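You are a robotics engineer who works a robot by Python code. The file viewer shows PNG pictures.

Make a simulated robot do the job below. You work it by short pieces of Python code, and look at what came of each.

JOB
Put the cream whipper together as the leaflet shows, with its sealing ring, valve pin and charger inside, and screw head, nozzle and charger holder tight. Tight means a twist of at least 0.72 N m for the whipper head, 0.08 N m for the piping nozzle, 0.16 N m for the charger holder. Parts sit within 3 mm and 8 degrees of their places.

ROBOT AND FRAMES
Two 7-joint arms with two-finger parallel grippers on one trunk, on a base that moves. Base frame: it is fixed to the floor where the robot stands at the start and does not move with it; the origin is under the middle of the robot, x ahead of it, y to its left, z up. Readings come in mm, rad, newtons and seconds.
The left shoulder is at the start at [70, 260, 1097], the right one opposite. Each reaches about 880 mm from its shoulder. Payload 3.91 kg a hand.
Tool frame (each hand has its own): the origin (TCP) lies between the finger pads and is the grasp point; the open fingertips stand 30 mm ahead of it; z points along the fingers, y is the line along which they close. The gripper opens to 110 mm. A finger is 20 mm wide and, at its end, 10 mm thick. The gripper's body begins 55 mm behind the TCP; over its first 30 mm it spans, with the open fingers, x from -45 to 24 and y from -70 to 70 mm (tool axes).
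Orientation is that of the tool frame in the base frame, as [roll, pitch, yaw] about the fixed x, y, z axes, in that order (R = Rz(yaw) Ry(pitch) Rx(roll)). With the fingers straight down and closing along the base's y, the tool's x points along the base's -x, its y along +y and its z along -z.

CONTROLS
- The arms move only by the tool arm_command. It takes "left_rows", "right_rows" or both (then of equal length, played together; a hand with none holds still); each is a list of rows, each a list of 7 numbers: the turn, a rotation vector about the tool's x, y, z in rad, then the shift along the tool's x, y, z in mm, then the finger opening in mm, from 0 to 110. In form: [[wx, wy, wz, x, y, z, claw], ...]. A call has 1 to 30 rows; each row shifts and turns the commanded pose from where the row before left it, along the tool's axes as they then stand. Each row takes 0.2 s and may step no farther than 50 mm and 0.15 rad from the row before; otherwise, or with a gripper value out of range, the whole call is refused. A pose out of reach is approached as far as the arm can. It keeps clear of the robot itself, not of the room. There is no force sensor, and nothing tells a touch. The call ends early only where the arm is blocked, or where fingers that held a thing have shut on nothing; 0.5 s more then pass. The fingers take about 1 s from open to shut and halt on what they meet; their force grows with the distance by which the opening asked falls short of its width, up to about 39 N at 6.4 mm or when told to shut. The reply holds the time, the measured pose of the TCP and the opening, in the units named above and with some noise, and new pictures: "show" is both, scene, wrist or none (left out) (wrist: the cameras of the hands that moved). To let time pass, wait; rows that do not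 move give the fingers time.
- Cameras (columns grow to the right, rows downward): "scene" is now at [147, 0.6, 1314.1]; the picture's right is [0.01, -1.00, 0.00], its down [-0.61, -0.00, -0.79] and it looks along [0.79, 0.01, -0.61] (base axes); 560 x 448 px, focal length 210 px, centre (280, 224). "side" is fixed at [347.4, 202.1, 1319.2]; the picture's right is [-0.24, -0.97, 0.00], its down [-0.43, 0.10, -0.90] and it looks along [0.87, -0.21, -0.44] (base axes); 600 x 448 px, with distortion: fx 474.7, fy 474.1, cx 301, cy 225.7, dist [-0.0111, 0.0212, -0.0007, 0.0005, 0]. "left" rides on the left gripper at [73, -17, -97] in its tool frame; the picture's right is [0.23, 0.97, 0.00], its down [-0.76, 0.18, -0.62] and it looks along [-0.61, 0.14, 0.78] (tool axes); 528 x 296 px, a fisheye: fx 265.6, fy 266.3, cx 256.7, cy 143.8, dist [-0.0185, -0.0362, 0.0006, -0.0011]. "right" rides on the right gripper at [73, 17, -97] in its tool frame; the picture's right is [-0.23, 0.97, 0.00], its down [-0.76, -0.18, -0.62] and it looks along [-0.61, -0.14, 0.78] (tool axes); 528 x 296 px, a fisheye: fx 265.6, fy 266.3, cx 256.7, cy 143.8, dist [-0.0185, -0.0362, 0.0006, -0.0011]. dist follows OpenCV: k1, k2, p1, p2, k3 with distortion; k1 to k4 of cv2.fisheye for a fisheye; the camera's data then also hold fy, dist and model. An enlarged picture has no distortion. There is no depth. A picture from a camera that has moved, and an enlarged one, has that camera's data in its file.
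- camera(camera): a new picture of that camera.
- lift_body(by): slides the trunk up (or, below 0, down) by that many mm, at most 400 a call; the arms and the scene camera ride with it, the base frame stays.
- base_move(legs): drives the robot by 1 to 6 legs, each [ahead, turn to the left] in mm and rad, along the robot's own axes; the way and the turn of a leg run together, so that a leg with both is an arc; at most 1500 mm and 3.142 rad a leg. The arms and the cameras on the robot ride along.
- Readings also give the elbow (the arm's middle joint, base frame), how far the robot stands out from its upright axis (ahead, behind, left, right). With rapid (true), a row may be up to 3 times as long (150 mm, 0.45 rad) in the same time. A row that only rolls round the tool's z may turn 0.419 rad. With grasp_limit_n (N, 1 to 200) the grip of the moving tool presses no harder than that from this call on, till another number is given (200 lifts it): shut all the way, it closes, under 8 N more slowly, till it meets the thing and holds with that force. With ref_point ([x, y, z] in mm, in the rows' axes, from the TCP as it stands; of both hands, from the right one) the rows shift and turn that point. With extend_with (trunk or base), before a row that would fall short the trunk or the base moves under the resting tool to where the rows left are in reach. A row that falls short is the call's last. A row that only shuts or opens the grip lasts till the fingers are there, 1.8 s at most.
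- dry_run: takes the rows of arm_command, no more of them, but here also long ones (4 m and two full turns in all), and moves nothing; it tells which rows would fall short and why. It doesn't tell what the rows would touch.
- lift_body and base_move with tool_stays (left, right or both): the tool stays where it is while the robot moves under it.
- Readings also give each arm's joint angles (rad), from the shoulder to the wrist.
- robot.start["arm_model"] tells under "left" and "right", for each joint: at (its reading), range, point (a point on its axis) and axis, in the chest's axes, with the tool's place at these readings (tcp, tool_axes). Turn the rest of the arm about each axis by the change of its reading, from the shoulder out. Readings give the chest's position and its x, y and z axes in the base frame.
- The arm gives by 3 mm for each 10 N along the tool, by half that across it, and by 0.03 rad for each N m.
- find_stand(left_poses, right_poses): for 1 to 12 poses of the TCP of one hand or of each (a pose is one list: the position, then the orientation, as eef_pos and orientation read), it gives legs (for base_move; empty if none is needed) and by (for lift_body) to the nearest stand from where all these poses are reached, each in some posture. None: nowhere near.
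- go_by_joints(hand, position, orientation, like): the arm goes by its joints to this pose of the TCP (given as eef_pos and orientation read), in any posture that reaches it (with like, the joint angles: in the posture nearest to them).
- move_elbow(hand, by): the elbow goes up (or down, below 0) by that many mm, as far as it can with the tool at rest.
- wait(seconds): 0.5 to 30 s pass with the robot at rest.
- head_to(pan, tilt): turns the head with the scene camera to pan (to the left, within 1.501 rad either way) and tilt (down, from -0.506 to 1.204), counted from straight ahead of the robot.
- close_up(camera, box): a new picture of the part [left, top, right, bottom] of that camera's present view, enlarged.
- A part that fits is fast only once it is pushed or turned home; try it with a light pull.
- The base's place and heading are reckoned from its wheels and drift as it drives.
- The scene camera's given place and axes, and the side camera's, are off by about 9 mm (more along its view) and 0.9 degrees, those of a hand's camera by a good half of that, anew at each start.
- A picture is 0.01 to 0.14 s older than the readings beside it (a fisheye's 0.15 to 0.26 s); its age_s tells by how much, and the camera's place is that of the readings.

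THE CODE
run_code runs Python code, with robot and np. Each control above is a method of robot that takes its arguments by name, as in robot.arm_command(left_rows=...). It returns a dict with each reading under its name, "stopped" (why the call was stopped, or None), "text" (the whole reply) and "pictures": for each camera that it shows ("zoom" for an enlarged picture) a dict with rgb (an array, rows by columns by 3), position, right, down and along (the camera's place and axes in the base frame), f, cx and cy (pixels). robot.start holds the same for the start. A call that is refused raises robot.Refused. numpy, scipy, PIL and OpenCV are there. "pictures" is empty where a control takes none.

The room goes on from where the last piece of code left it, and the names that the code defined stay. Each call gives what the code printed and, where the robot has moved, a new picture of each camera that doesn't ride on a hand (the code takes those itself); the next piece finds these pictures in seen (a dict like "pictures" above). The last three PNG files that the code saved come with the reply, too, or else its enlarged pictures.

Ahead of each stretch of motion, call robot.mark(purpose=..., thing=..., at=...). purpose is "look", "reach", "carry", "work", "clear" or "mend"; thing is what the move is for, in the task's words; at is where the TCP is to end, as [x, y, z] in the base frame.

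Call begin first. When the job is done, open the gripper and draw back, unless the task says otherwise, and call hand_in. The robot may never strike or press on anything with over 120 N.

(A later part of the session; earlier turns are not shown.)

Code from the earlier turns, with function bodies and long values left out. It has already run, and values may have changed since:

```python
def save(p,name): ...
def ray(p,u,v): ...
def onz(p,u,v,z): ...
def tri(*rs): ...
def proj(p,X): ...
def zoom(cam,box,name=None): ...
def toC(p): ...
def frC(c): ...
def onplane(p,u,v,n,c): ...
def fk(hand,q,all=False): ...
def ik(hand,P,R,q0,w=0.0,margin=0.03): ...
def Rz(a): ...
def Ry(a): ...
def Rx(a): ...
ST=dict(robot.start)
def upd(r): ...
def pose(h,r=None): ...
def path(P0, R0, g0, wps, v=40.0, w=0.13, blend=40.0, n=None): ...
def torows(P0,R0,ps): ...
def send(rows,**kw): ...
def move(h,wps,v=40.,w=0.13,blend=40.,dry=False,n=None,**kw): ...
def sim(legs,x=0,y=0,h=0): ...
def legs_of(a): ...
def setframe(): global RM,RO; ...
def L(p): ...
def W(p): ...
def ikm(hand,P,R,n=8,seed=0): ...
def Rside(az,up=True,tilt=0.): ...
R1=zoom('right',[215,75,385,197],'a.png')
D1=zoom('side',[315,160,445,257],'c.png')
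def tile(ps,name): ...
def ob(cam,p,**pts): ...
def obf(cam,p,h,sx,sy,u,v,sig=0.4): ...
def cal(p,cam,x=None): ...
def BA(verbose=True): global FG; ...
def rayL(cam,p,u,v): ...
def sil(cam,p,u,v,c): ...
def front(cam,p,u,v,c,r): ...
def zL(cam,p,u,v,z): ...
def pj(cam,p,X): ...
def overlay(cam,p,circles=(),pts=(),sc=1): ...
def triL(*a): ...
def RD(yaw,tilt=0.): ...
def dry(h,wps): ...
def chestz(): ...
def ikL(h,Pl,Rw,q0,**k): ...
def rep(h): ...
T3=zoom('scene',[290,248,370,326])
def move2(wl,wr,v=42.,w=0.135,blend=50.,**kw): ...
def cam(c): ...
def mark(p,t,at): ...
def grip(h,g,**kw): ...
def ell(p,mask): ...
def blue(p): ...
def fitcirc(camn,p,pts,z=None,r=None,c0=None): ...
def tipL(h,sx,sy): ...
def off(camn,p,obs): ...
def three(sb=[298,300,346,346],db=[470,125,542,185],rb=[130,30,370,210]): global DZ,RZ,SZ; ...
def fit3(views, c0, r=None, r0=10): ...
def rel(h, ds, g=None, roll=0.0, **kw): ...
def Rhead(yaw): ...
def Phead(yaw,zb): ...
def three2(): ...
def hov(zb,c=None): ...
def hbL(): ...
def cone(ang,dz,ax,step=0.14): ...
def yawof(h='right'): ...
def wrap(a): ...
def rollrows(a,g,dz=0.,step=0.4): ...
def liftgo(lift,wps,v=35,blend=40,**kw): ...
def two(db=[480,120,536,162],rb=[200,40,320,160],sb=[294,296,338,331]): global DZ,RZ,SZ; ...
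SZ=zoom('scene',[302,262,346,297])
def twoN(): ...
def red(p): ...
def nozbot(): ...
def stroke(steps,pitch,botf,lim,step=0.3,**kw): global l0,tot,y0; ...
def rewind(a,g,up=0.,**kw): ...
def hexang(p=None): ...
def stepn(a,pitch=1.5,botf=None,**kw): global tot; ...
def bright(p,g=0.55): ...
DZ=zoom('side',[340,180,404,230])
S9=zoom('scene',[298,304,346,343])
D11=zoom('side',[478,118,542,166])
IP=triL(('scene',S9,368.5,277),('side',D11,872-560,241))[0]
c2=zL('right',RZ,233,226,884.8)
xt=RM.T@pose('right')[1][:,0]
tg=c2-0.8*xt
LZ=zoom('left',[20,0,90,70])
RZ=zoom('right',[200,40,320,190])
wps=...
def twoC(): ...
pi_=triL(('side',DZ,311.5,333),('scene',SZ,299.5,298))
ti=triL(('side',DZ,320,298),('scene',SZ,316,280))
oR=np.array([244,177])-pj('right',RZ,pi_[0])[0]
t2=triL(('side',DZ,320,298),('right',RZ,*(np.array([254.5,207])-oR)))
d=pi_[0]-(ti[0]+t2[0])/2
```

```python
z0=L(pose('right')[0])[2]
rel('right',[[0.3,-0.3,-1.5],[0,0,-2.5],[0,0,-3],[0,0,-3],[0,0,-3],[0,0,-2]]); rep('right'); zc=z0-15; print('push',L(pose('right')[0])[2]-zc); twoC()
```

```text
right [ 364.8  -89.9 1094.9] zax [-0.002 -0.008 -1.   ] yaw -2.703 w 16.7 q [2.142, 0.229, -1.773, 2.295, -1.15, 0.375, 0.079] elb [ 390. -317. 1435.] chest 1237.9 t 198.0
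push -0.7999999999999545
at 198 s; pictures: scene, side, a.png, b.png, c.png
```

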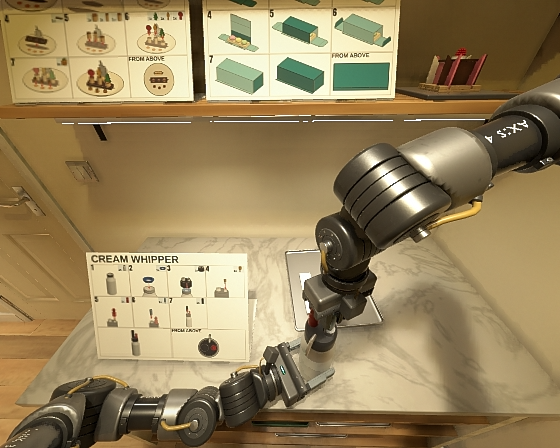

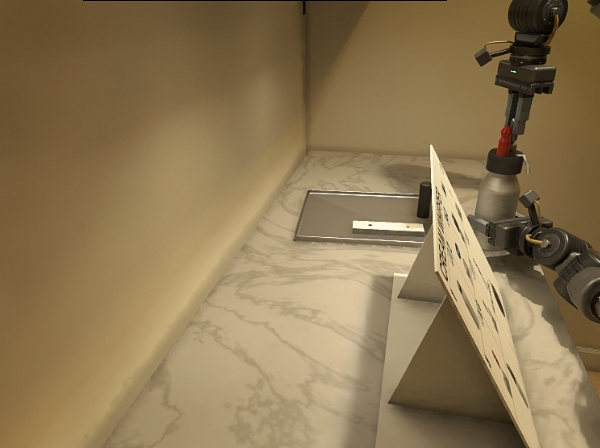

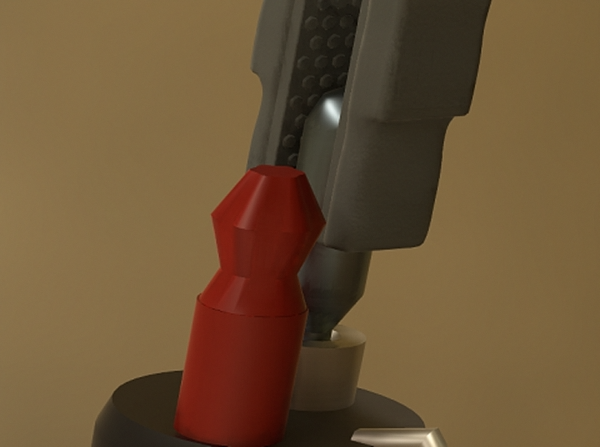

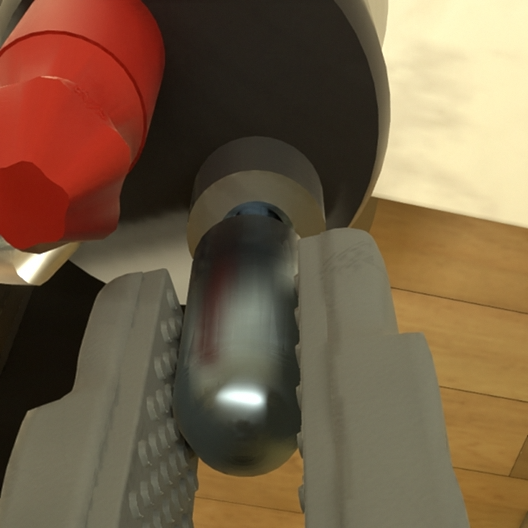

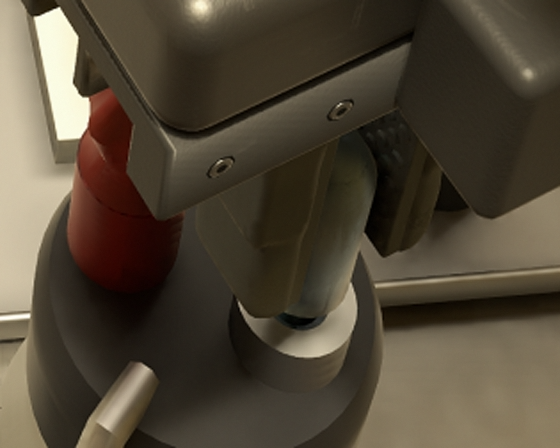

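```python
mark('work','charger',[364.8,-89.9,1094])
rel('right',[[0,0,-2],[0,0,-1.5]]); rep('right'); DA=zoom('side',[478,108,542,156])
mark('clear','charger',[364.8,-89.9,1136])
send({'right':[[0,0,0,0,0,-1.5,34],[0,0,0,0,0,-1,34],[0,0,0,0,0,0,34],[0,0,0,0,0,-8,34],[0,0,0,0,0,-20,36],[0,0,0,0,0,-14,42]]}); rep('right'); twoC(); tile([DA,DZ],'a.png')
hb=fit3([('side',D1,[(469,258),(526,260),(497,269)]),('scene',T3,[(327,380),(352,411),(381,388)]),('right',R1,[(96,155),(118,134),(141,155)])],[517,-186,822.5],r0=14.3); print(hb); ho=hb[0]
print([sil('side',D1,*q,ho) for q in((510,97),(484.5,109),(469,258),(526,260))], triL(('scene',T3,382,292),('right',R1,120,226),('side',D1,510,99)))
```

```text
right [ 366.2  -89.6 1094.4] zax [ 0.    -0.007 -1.   ] yaw -2.703 w 16.7 q [2.14, 0.227, -1.773, 2.297, -1.152, 0.372, 0.079] elb [ 392. -312. 1435.] chest 1238.0 t 198.6
right [ 364.8  -89.9 1134.3] zax [ 0.007 -0.006 -1.   ] yaw -2.694 w 41.9 q [2.232, 0.251, -1.731, 2.272, -1.155, 0.487, 0.051] elb [ 370. -325. 1465.] chest 1237.8 t 200.5
(array([ 515.219, -186.986,  822.592,   14.767]), 0.49)
[array([  2.7, 913.7]), array([ 14.8, 905.9]), array([ 14.2, 820.5]), array([-15.2, 822.8])] (array([ 515.656, -186.848,  910.868]), [0.7967546614583285, 3.520206572596582, 2.740678831592789])
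at 201 s; pictures: scene, side, b.png, c.png, a.png
```

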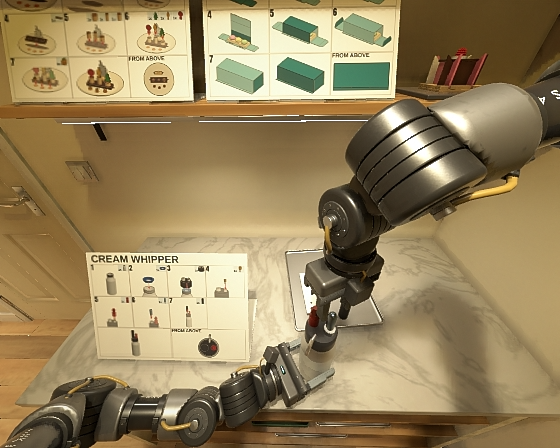

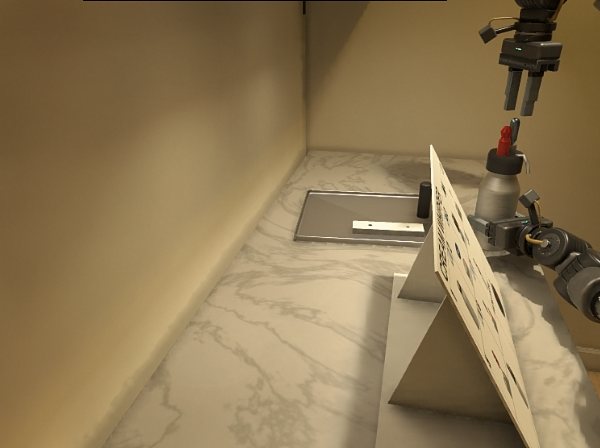

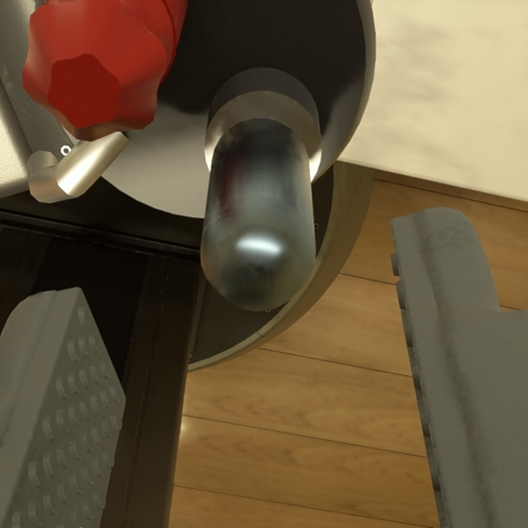

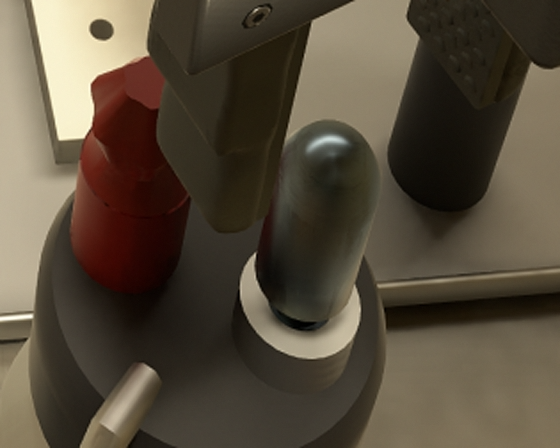

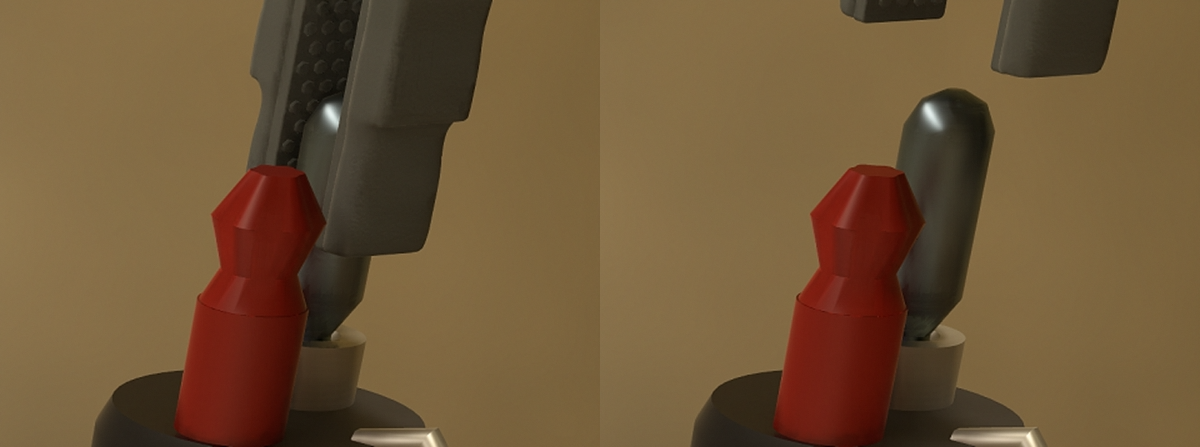

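```python
ct=triL(('side',DZ,949-600,130),('scene',SZ,331,168)); print('charger dome',ct); ct=ct[0]
mark('reach','charger holder',[516,-187.3,913.5])
wps=[(W([400,-110,1135]),RD(-2.45),48),(W([516,-187.3,1020]),RD(-1.45),48),(W([516,-187.3,944]),None,48)]
print(dry('right',wps+[(W([516,-187,913]),None,None),(W([500,-175,1120]),RD(-0.8),None),(W([365,-90,1215]),RD(0.2),None),(W([365,-90,1118]),None,None)]))
move('right',wps,v=35,blend=30); rep('right')
RZ=zoom('right',[190,20,330,190]); SZ=zoom('scene',[322,285,374,327]); DZ=zoom('side',[395,165,459,225]); tile([overlay('right',RZ,[([ho[0],ho[1],906],14.8),([ho[0],ho[1],822.5],14.8)],[[ho[0],ho[1],912.5]]),SZ],'a.png'); save(DZ,'b.png')
```

```text
charger dome (array([ 365.107,  -90.451, 1086.057]), [0.060498797212574194, 0.060498797212587996])
every row is in reach
right [ 515.4 -186.3  944.1] zax [-0.007 -0.001 -1.   ] yaw -1.46 w 47.7 q [1.862, 0.367, -2.176, 1.808, -1.03, 0.159, -1.854] elb [ 424. -372. 1324.] chest 1237.4 t 203.7
at 204 s; pictures: scene, side, a.png, b.png
```

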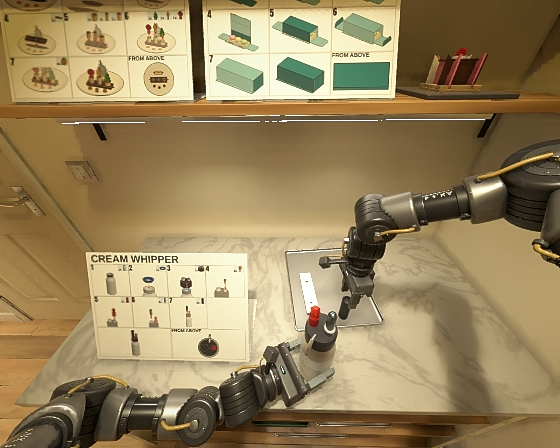

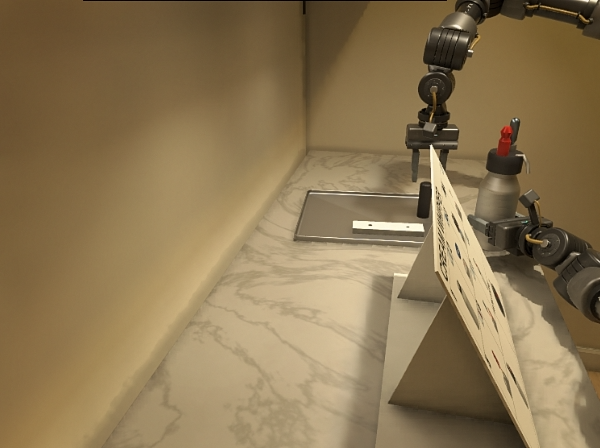

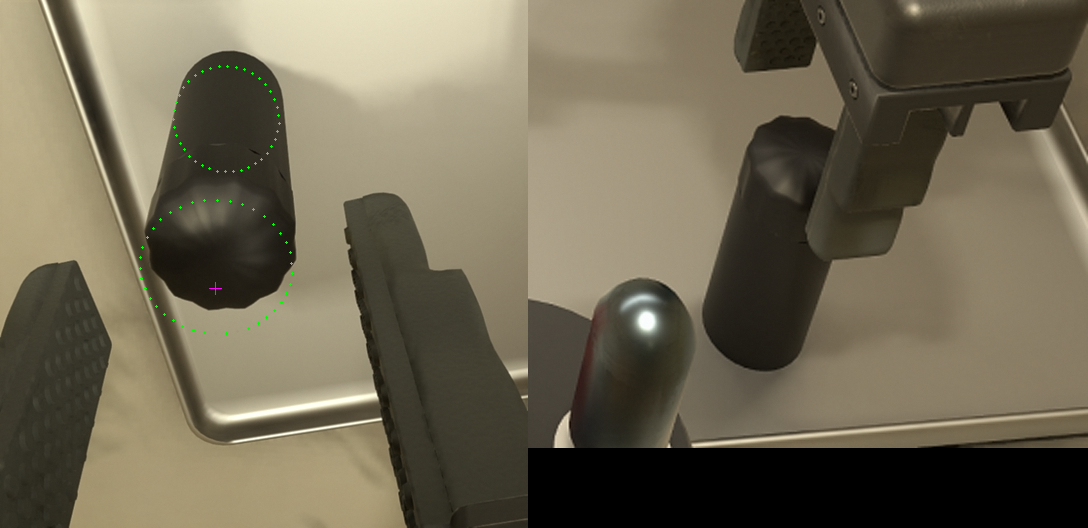

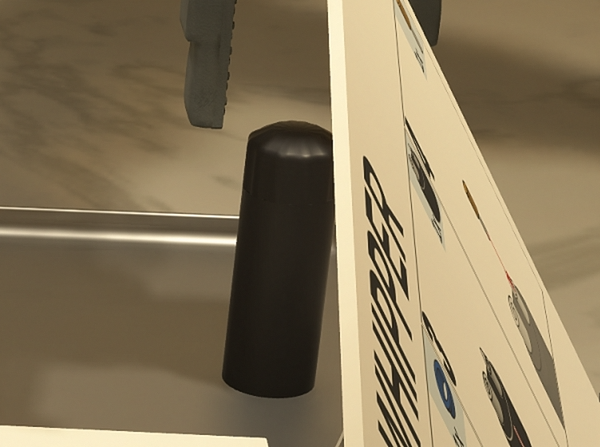

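```python
oS=off('scene',SZ,[(1,1,(216,72)),(-1,1,(282,67))]); oD=off('side',DZ,[(1,1,(223,128))]); print(oS,oD)
print('fixed',triL(('scene',SZ,264,161),('side',DZ,292,143)))
print('rel',triL(('scene',SZ,*(np.array([264,161])-oS)),('side',DZ,*(np.array([292,143])-oD))))
h2=triL(('scene',SZ,*(np.array([264,161])-oS)),('side',DZ,*(np.array([292,143])-oD)),('right',RZ,221,246)); print('all',h2)
for z in(900,902,904,906): print(z,zL('right',RZ,221,246,z))
print('bottom',zL('right',RZ,230,104,822.5))
```

```text
[ 2.721 -1.691] [-0.153 -3.034]
fixed (array([ 516.125, -184.188,  906.466]), [0.5743195470888036, 0.574319547088915])
rel (array([ 516.034, -183.537,  905.715]), [0.5324481869430229, 0.5324481869432374])
all (array([ 516.358, -183.   ,  905.494]), [0.8133637761359398, 0.7446483221427331, 0.9856492128148613])
900 [ 516.354 -184.939  900.   ]
902 [ 516.56  -183.889  902.   ]
904 [ 516.767 -182.839  904.   ]
906 [ 516.974 -181.79   906.   ]
bottom [ 516.962 -182.478  822.5  ]
at 204 s; pictures: none, as the robot has not moved
```

```python
tg=np.array([516.4,-183.4,913.3])
move('right',[(W(tg+[0,0,12]),RD(-1.45),45),(W(tg),None,42)],v=12); grip('right',0,grasp_limit_n=28); rep('right')
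RBH=[190,50,330,190]
RZ=zoom('right',RBH); DZ=zoom('side',[395,165,459,225]); tile([bright(RZ),DZ],'a.png')
```

```text
right [ 517.4 -182.9  915. ] zax [ 0.003  0.003 -1.   ] yaw -1.441 w 29.2 q [1.799, 0.356, -2.19, 1.78, -0.997, 0.101, -1.883] elb [ 428. -368. 1304.] chest 1237.4 t 206.7
at 207 s; pictures: scene, side, a.png
```

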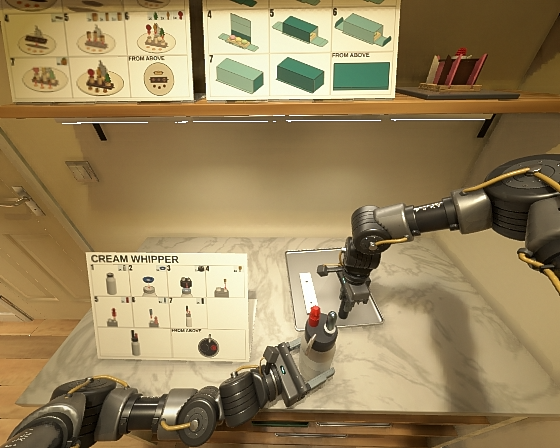

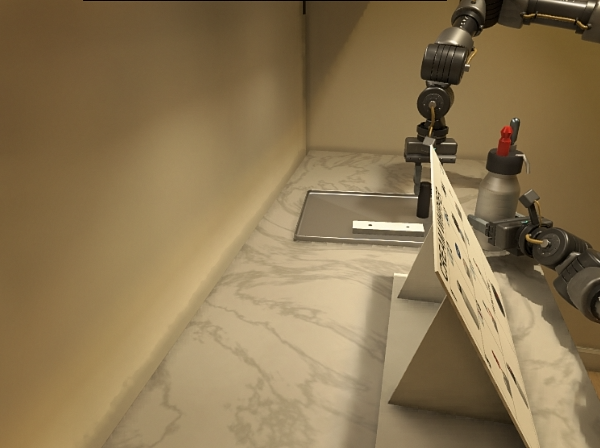

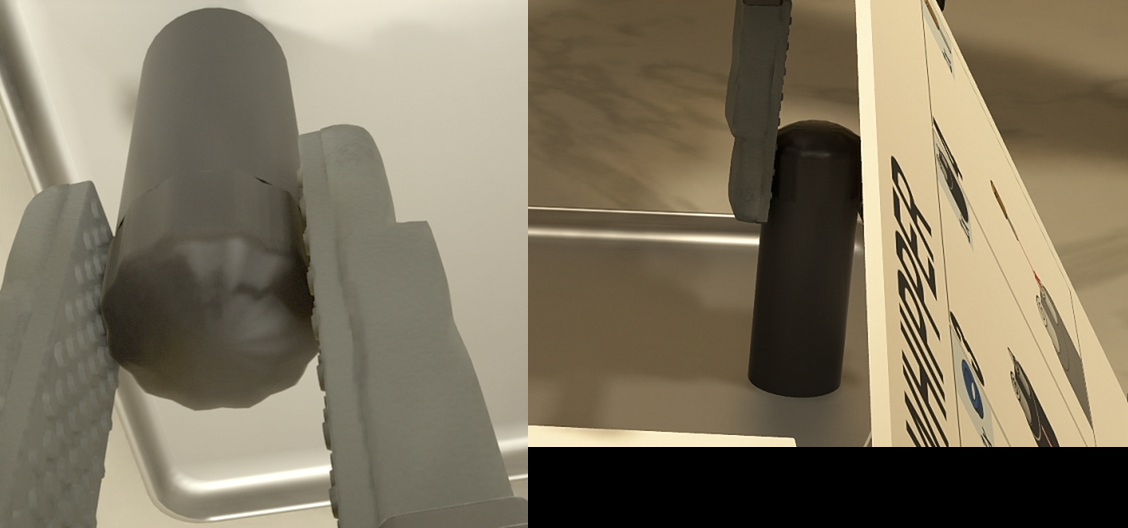

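```python
mark('carry','charger holder',[365.5,-90.2,1126])
wps=[(W([505,-178,1125]),RD(-0.8),None),(W([400,-115,1228]),RD(-0.05),None),(W([365.7,-90.2,1220]),RD(0.2),None),(W([365.7,-90.2,1195]),None,None)]
print(dry('right',wps))
liftgo([6],wps,v=34,blend=25); rep('right')
def twoH(): two(db=[480,85,570,155],rb=[190,10,330,170],sb=[305,280,365,340])
twoH()
```

```text
every row is in reach
right [ 364.1  -90.4 1192.6] zax [-0.001  0.004 -1.   ] yaw 0.199 w 29.2 q [2.464, 0.269, -1.85, 2.204, -0.995, 0.67, -2.896] elb [ 312. -331. 1521.] chest 1237.6 t 210.7
at 211 s; pictures: scene, side, a.png, b.png, c.png
```

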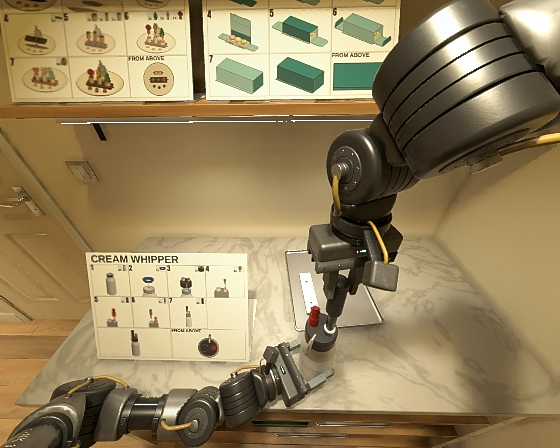

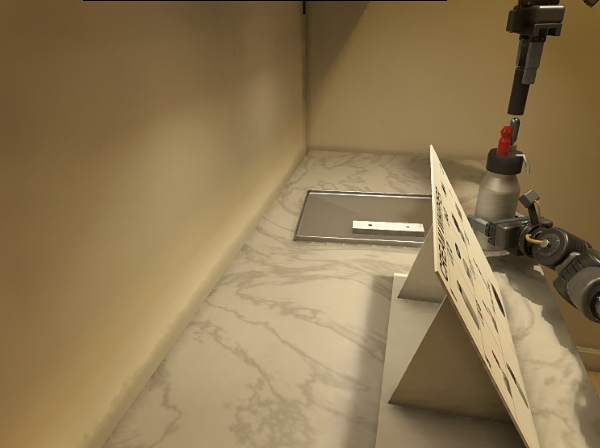

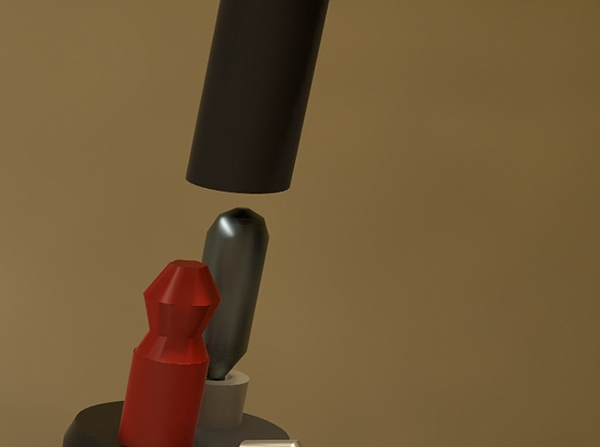

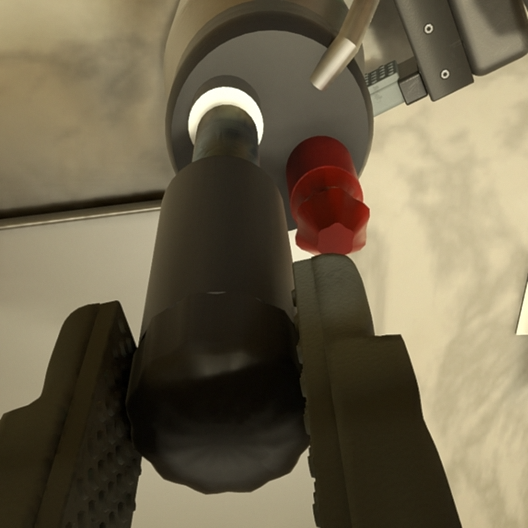

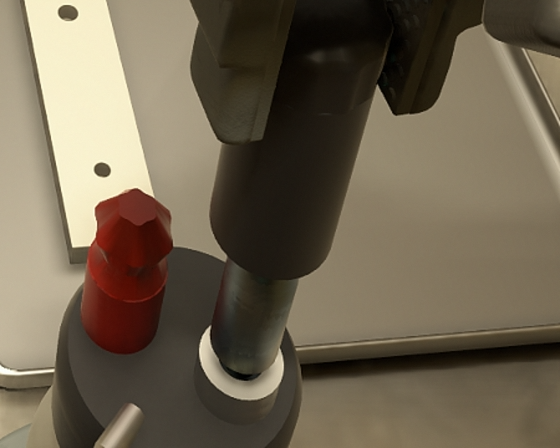

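```python
IP=pi_[0]
hb=fit3([('side',DZ,[(186,179),(290,187),(210,189),(240,193),(270,192.5)]),('scene',SZ,[(210,210),(222,251),(250,274),(280,280),(315,267),(332,238)])],[365,-90,1100],r=14.8); print(hb,hb[0][:3]-IP)
print('side lean',(sil('side',DZ,186,179,IP)+sil('side',DZ,290,187,IP))/2,(sil('side',DZ,219,1,IP)+sil('side',DZ,328.5,1,IP))/2)
print('hand lean',(sil('right',RZ,163,200,IP)+sil('right',RZ,281,205,IP))/2,(sil('right',RZ,144,320,IP)+sil('right',RZ,296,320,IP))/2, 'port',(sil('right',RZ,188,125,IP)+sil('right',RZ,264,125,IP))/2)
print('scene lean',(sil('scene',SZ,210,210,IP)+sil('scene',SZ,332,238,IP))/2,sil('scene',SZ,370,105,IP))
```

```text
(array([ 369.391,  -91.081, 1098.033,   10.   ]), 2.92) [ 4.895 -0.384 56.461]
side lean [   3.55 1102.15] [   3.35 1156.75]
hand lean [   0.5  1104.25] [   1.15 1159.2 ] port [   0.7 1041.8]
scene lean [   1.5  1107.05] [ -12.6 1163.6]
at 211 s; pictures: none, as the robot has not moved
```

```python
DZ=zoom('side',[490,92,546,134]); SZ=zoom('scene',[312,296,358,338]); DF=zoom('side',[480,35,580,110])
cs=[([IP[0]+3.5,IP[1],1102],14.8),(ct,9),(IP,11.1)]
save(overlay('side',DZ,cs),'a.png'); save(overlay('scene',SZ,cs),'b.png'); save(overlay('side',DF,[],[tipL('right',a,b_) for a in(1,-1) for b_ in (1,-1)]),'c.png')
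```

```text
at 211 s; pictures: a.png, b.png, c.png
```

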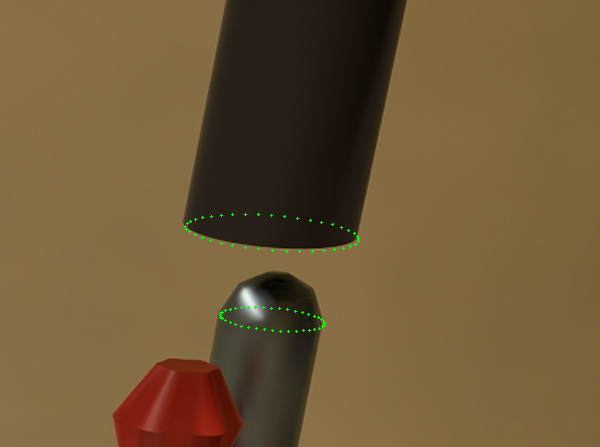

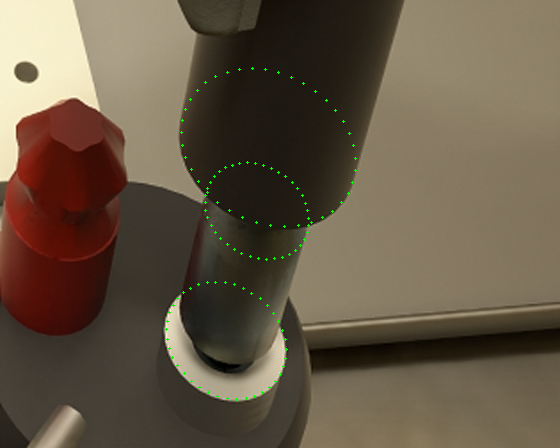

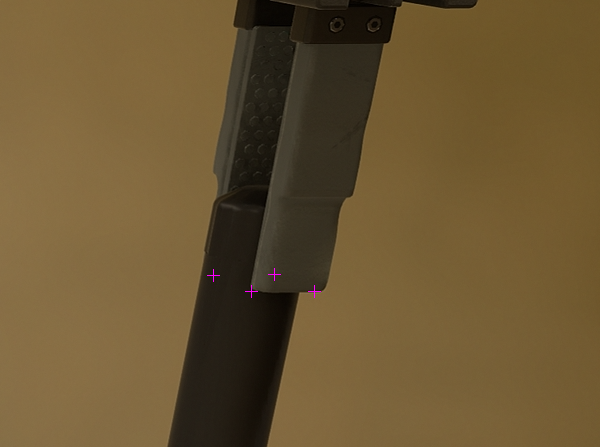

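```python
rel('right',[[-2,0,-1],[-1.3,0,-3],[0,0,-5],[0,0,-8],[0,0,-11],[0,0,-12],[0,0,-10],[0,0,-5],[0,0,-2]]); rep('right')
def twoH(zb):
    global DZ,SZ,RZ
    DZ=zoom('side',[486,120,542,162]); SZ=zoom('scene',[308,300,354,342]); RZ=zoom('right',[190,30,330,190])
    cs=[([IP[0],IP[1],zb],14.8),(IP-[0,0,14],11.1)]
    save(overlay('side',DZ,cs),'a.png'); save(overlay('scene',SZ,cs),'b.png'); save(bright(RZ),'c.png')
twoH(L(pose('right')[0])[2]-90.4)
```

```text
right [ 361.   -89.7 1137.7] zax [-0.001  0.004 -1.   ] yaw 0.197 w 29.2 q [2.349, 0.241, -1.876, 2.285, -0.977, 0.497, -2.829] elb [ 343. -320. 1493.] chest 1237.6 t 212.7
at 213 s; pictures: scene, side, a.png, b.png, c.png
```

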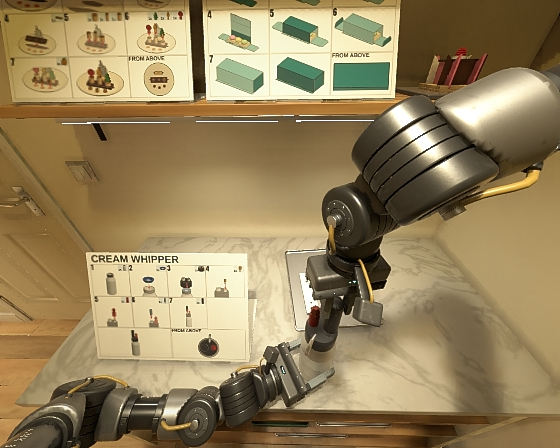

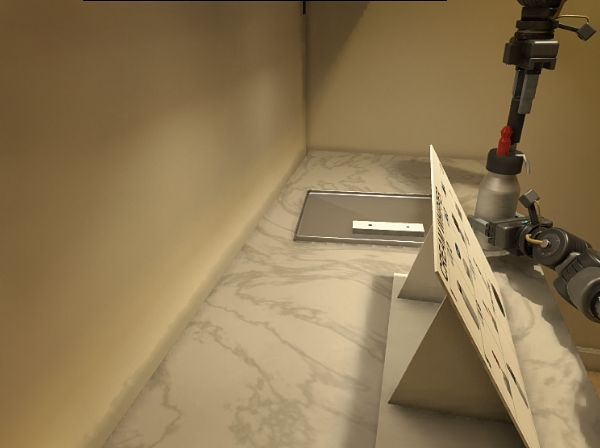

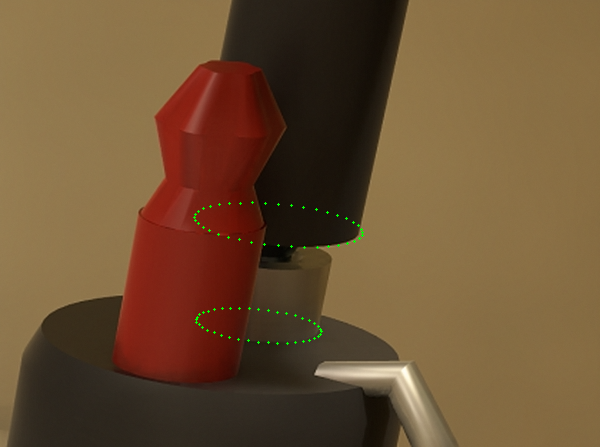

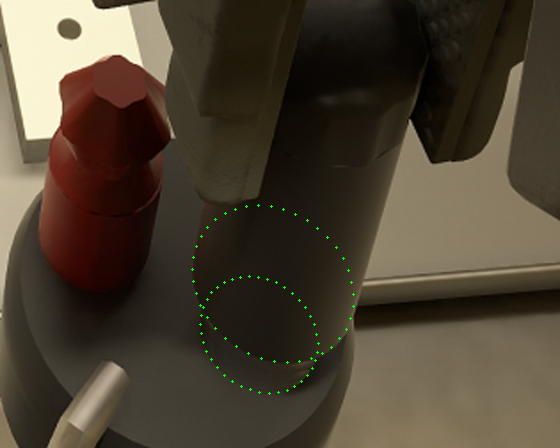

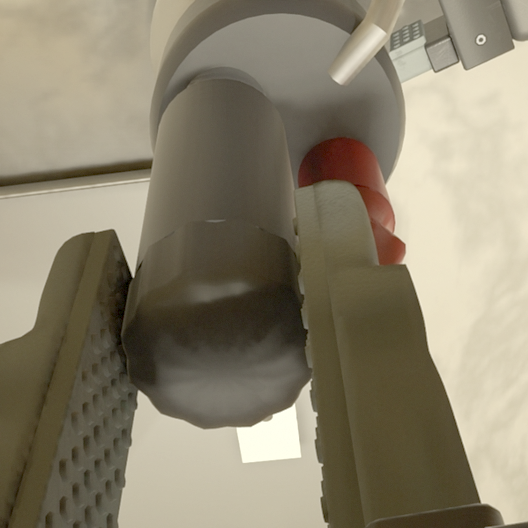

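```python
z0=L(pose('right')[0])[2]
rel('right',[[0,0.3,-2],[0,0,-3],[0,0,-3],[0,0,-3],[0,0,-3],[0,0,-2.5]]); rep('right'); zc=z0-16.5; print('push',L(pose('right')[0])[2]-zc); twoH(L(pose('right')[0])[2]-90.4)
```

```text
right [ 361.2  -90.3 1125.8] zax [ 0.001  0.004 -1.   ] yaw 0.197 w 29.0 q [2.323, 0.23, -1.885, 2.292, -0.977, 0.463, -2.822] elb [ 350. -315. 1486.] chest 1238.5 t 214.1
push 4.599999999999909
at 214 s; pictures: scene, side, a.png, b.png, c.png
```

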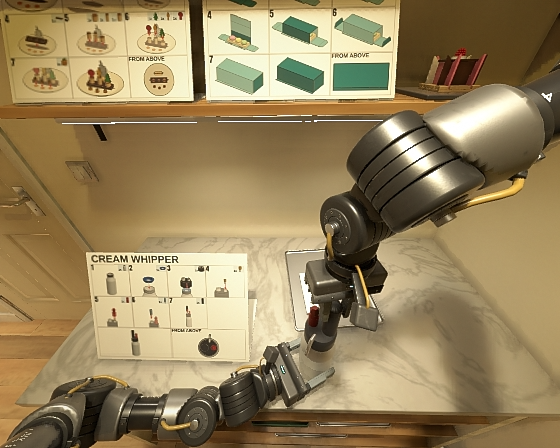

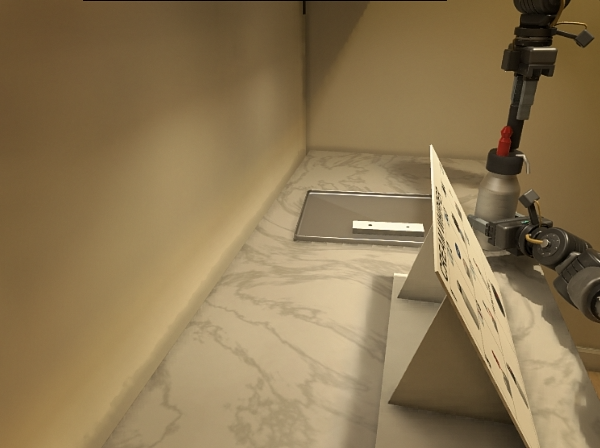

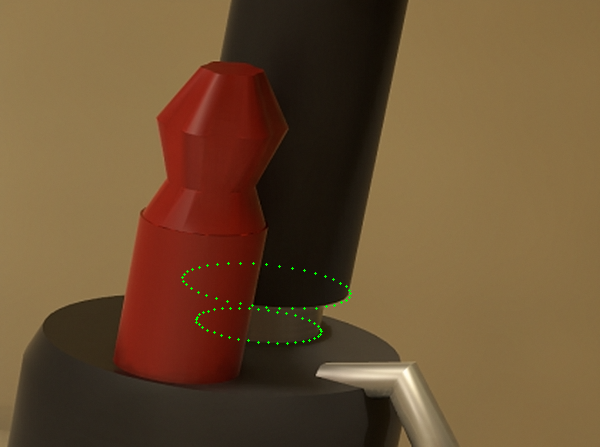

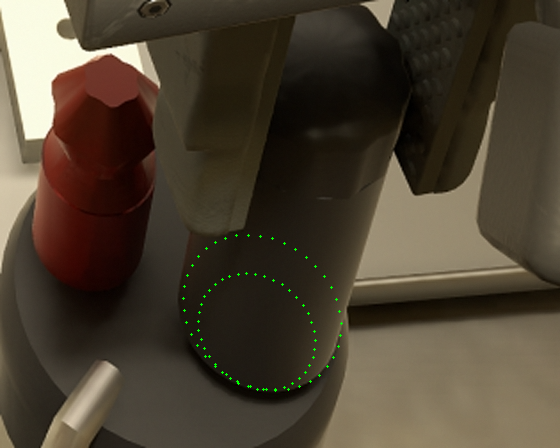

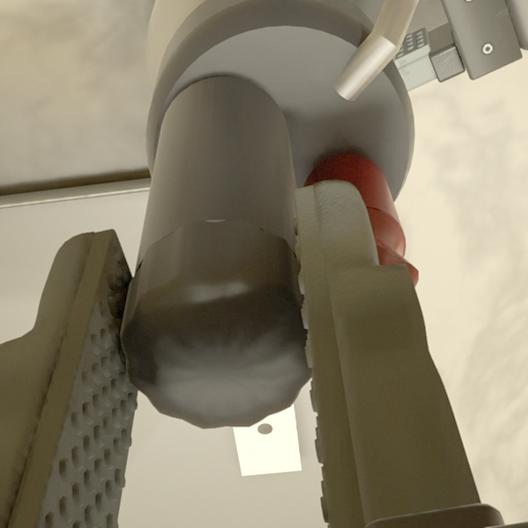

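```python
mark('work','charger holder',[365,-90,1123])
def rollabout(a,c,dz,g=0,step=0.3):
    n=int(np.ceil(abs(a)/step)); c=np.array([c[0],c[1],0.]); s=c-Rz(a/n)@c
    return [[0,0,float(a/n),float(s[0]),float(s[1]),float(dz/n),float(g)] for i in range(n)]
RZ0=zoom('right',RBH); y0=yawof(); l0=yawof('left'); tot=0
for a in (1.9,3.8):
    r=send({'right':rollabout(a,(-3.8,0),a*0.1)}); tot+=a
    P,R=pose('right'); print(round(tot,2),'lag',round(wrap(yawof()-y0+tot),3),'left',round(wrap(yawof('left')-l0),3),L(P),L(P+R@[-3.8,0,0]),ST['right_gripper_width'],L(pose('left')[0]))
    if r['stopped'] or wrap(yawof()-y0+tot)>0.012: break
rep('right'); twoH(L(pose('right')[0])[2]-90.4); tile([bright(RZ0),bright(zoom('right',RBH))],'c.png')
```

```text
1.9 lag 0.002 left -0.003 [ 363.86   -85.752 1126.3  ] [ 363.367  -89.52  1126.292] 29.0 [371.006 -71.009 879.5  ]
5.7 lag 0.004 left -0.002 [ 361.438  -91.948 1126.   ] [ 364.129  -89.265 1126.   ] 29.0 [370.784 -70.783 879.6  ]
right [ 361.4  -91.9 1126. ] zax [ 0.007 -0.007 -1.   ] yaw 0.784 w 29.0 q [2.297, 0.232, -1.854, 2.297, -1.021, 0.454, 2.878] elb [ 360. -320. 1482.] chest 1238.0 t 219.0
at 219 s; pictures: scene, side, a.png, b.png, c.png
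```

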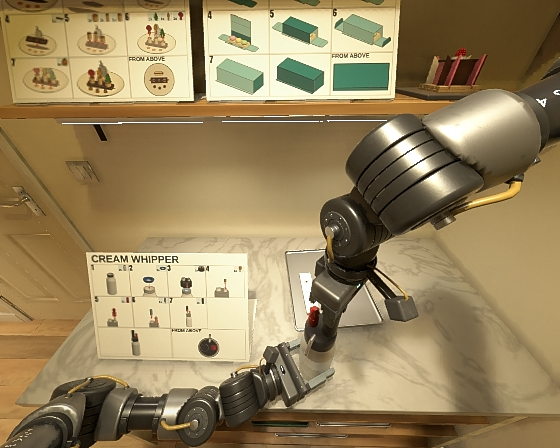

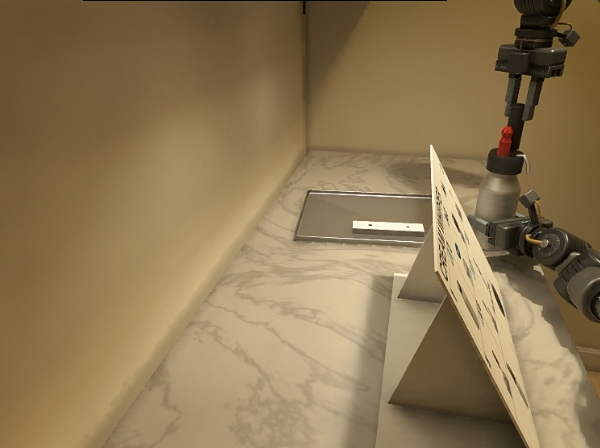

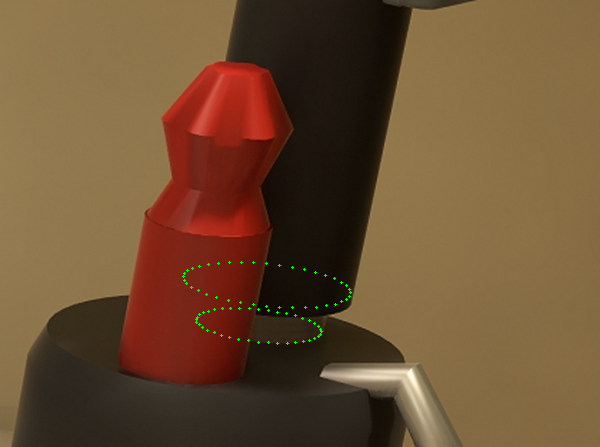

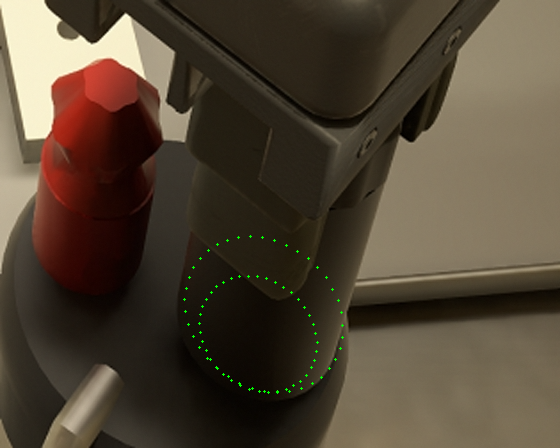

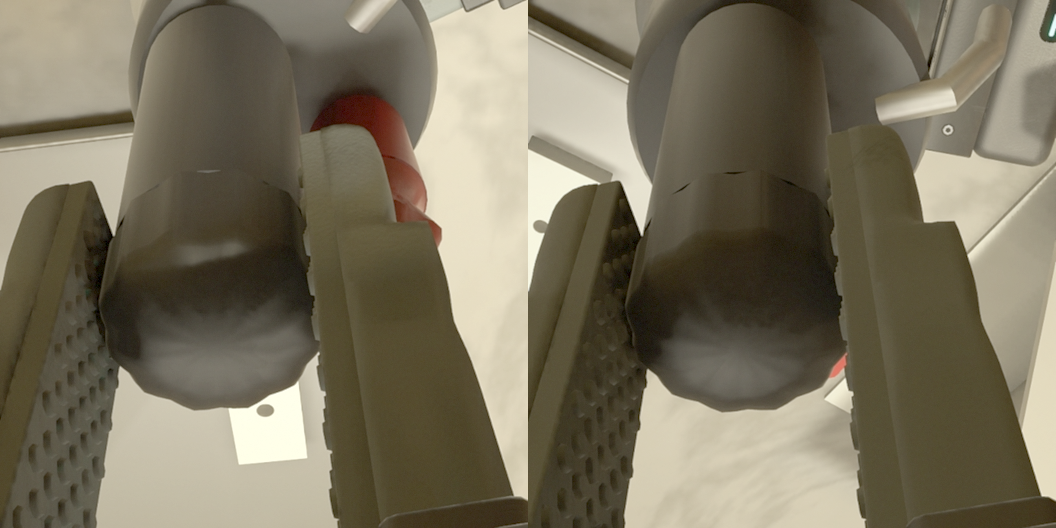

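```python
send({'right':[[0,0,0,0,0,-1.5,42],[0,0,0,0,0,0,42],[0,0,0,0,0,0,42],[0,0,0,-3.8,0,0,42]]+rollrows(-5.76,42)+[[0,0,0,0,0,0,42],[0,0,0,0,0,0,0]]}); rep('right')
RZ0=zoom('right',RBH)
stroke([2.88,2.88],2.2,lambda:None,0.01); rep('right'); twoH(1031.8); tile([bright(RZ0),bright(zoom('right',RBH))],'c.png')
```

```text
right [ 365.4  -89.1 1122.5] zax [-0.001 -0.002 -1.   ] yaw 0.261 w 29.1 q [2.32, 0.22, -1.902, 2.279, -0.972, 0.457, -2.897] elb [ 353. -316. 1487.] chest 1237.5 t 224.2
2.88 lag -0.003 left 0.002 [ 365.843  -89.346 1121.9  ] 29.1 None
5.76 lag -0.005 left 0.003 [ 364.725  -89.337 1120.3  ] 29.1 None
right [ 364.7  -89.3 1120.3] zax [ 0.005 -0.003 -1.   ] yaw 0.779 w 29.1 q [2.288, 0.227, -1.862, 2.288, -1.018, 0.447, 2.873] elb [ 360. -318. 1481.] chest 1238.1 t 229.3
at 229 s; pictures: scene, side, a.png, b.png, c.png
```

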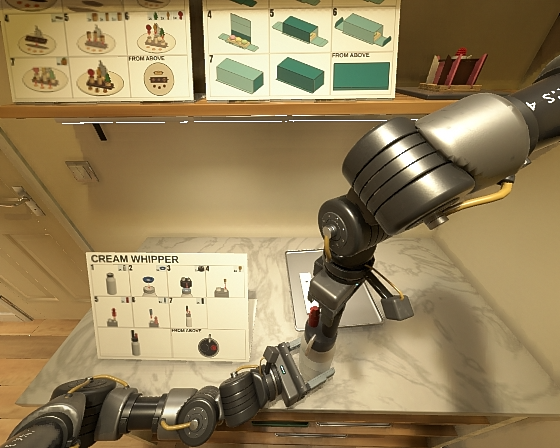

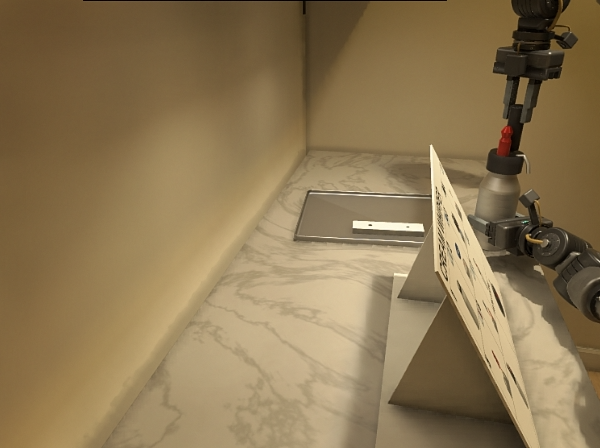

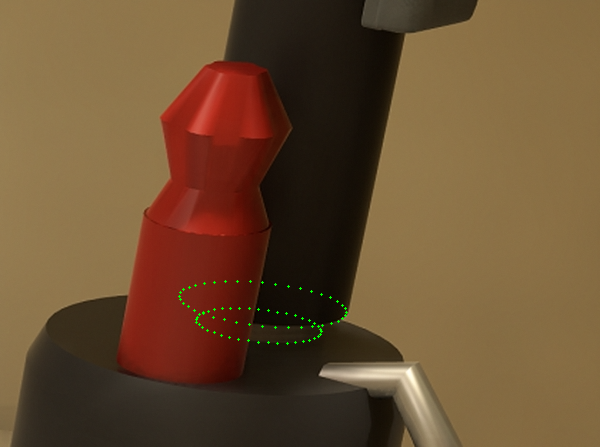

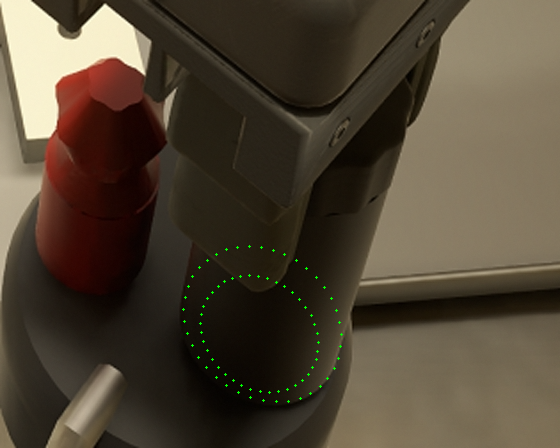

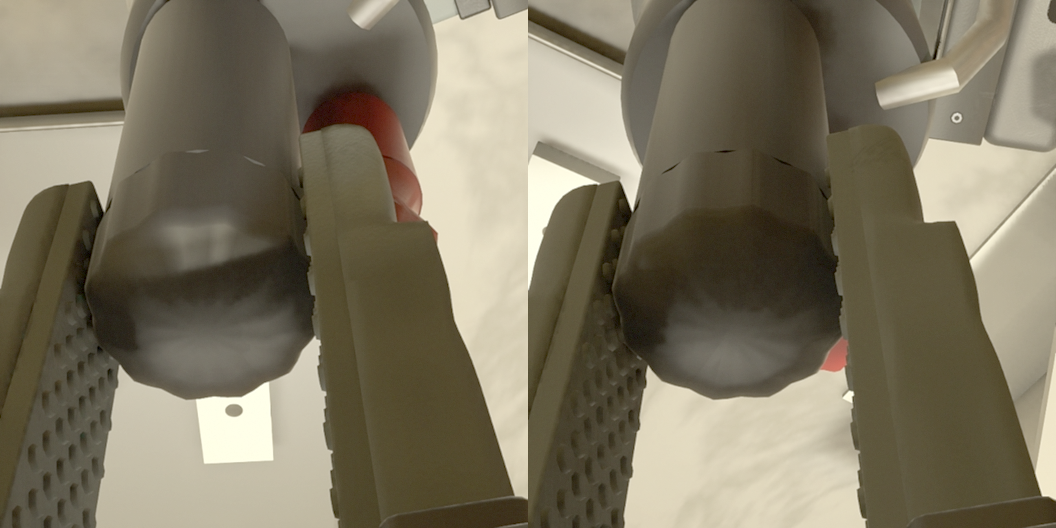

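```python
rewind(5.76,42,up=2.5); rep('right')
RZ0=zoom('right',RBH)
stroke([1.92]*3,2.2,lambda:None,0.01); rep('right'); twoH(1030); tile([bright(RZ0),bright(zoom('right',RBH))],'c.png')
```

```text
right [ 365.1  -89.4 1124.4] zax [ 0.003 -0.004 -1.   ] yaw 0.262 w 28.8 q [2.323, 0.218, -1.901, 2.283, -0.974, 0.457, -2.894] elb [ 353. -314. 1486.] chest 1238.2 t 234.7
1.92 lag -0.004 left 0.0 [ 365.453  -87.867 1122.6  ] 28.8 None
3.84 lag -0.006 left 0.0 [ 364.411  -89.379 1122.2  ] 28.8 None
5.76 lag -0.007 left -0.0 [ 363.96   -89.822 1120.7  ] 28.8 None
right [ 364.   -89.8 1120.7] zax [ 0.005 -0.002 -1.   ] yaw 0.778 w 28.8 q [2.292, 0.229, -1.861, 2.288, -1.018, 0.449, 2.875] elb [ 358. -315. 1477.] chest 1236.8 t 240.2
at 240 s; pictures: scene, side, a.png, b.png, c.png
```

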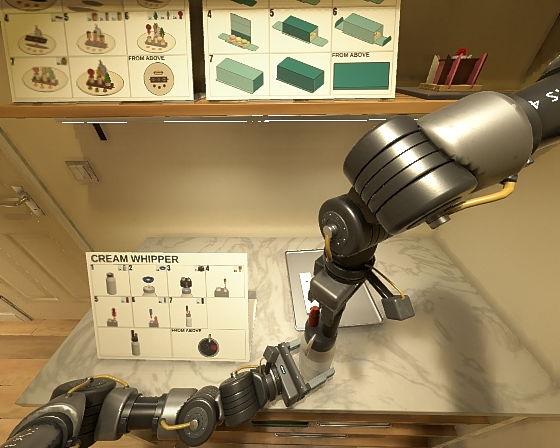

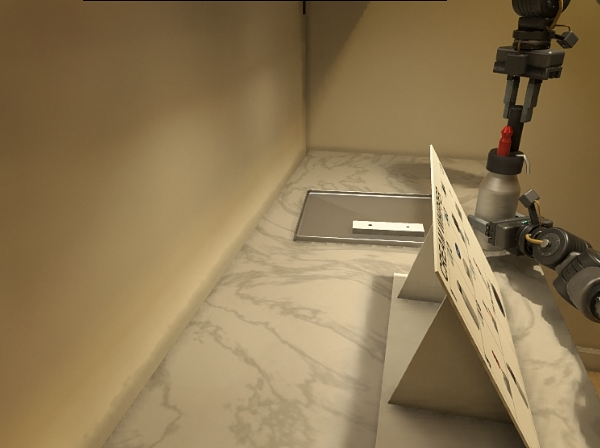

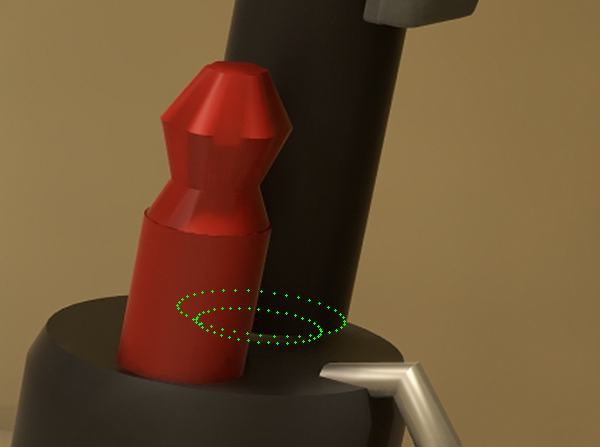

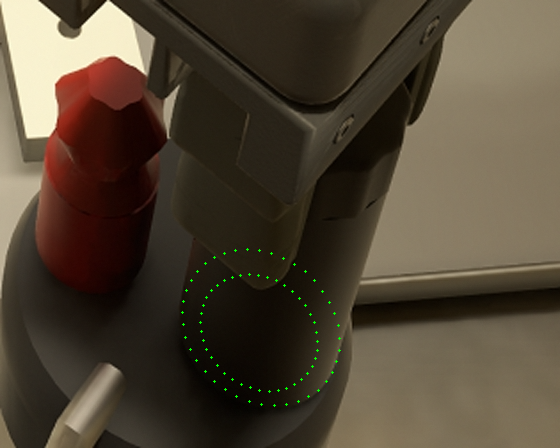

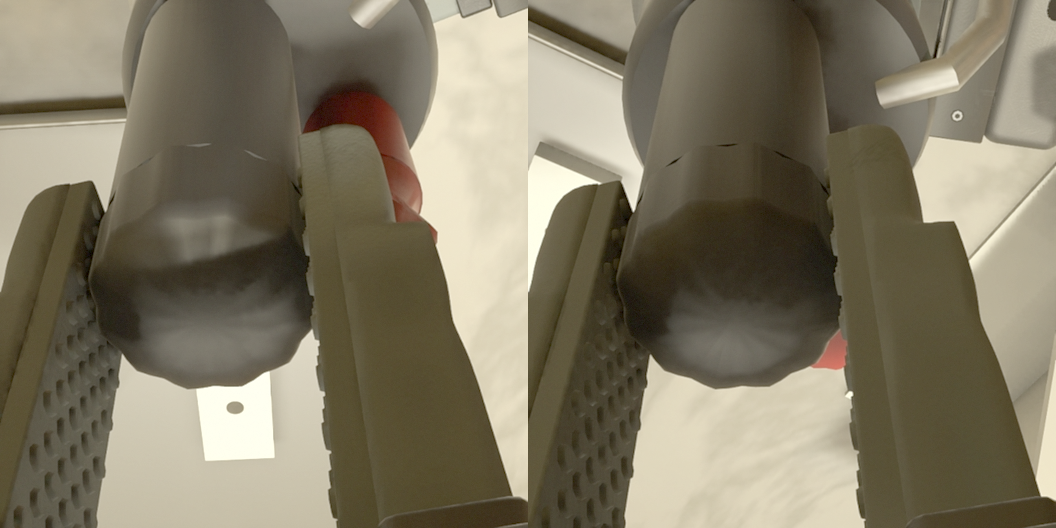

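```python
rewind(5.76,42,up=1.2); rep('right')
RZ0=zoom('right',RBH)
stroke([1.92]*3,2.1,lambda:None,0.007); rep('right'); twoH(1028.2); tile([bright(RZ0),bright(zoom('right',RBH))],'c.png')
```

```text
right [ 365.7  -88.2 1121.8] zax [-0.002  0.002 -1.   ] yaw 0.254 w 28.5 q [2.321, 0.22, -1.908, 2.281, -0.965, 0.456, -2.889] elb [ 353. -317. 1487.] chest 1237.3 t 245.4
1.92 lag -0.0 left -0.001 [ 365.902  -87.647 1121.5  ] 28.5 None
3.84 lag -0.001 left -0.002 [ 364.589  -89.515 1120.2  ] 28.5 None
5.76 lag -0.0 left -0.002 [ 364.857  -89.606 1119.8  ] 28.5 None
right [ 364.9  -89.6 1119.8] zax [ 0.003  0.    -1.   ] yaw 0.777 w 28.5 q [2.286, 0.229, -1.864, 2.286, -1.016, 0.447, 2.873] elb [ 357. -317. 1477.] chest 1237.6 t 250.9
at 251 s; pictures: scene, side, a.png, b.png, c.png
```

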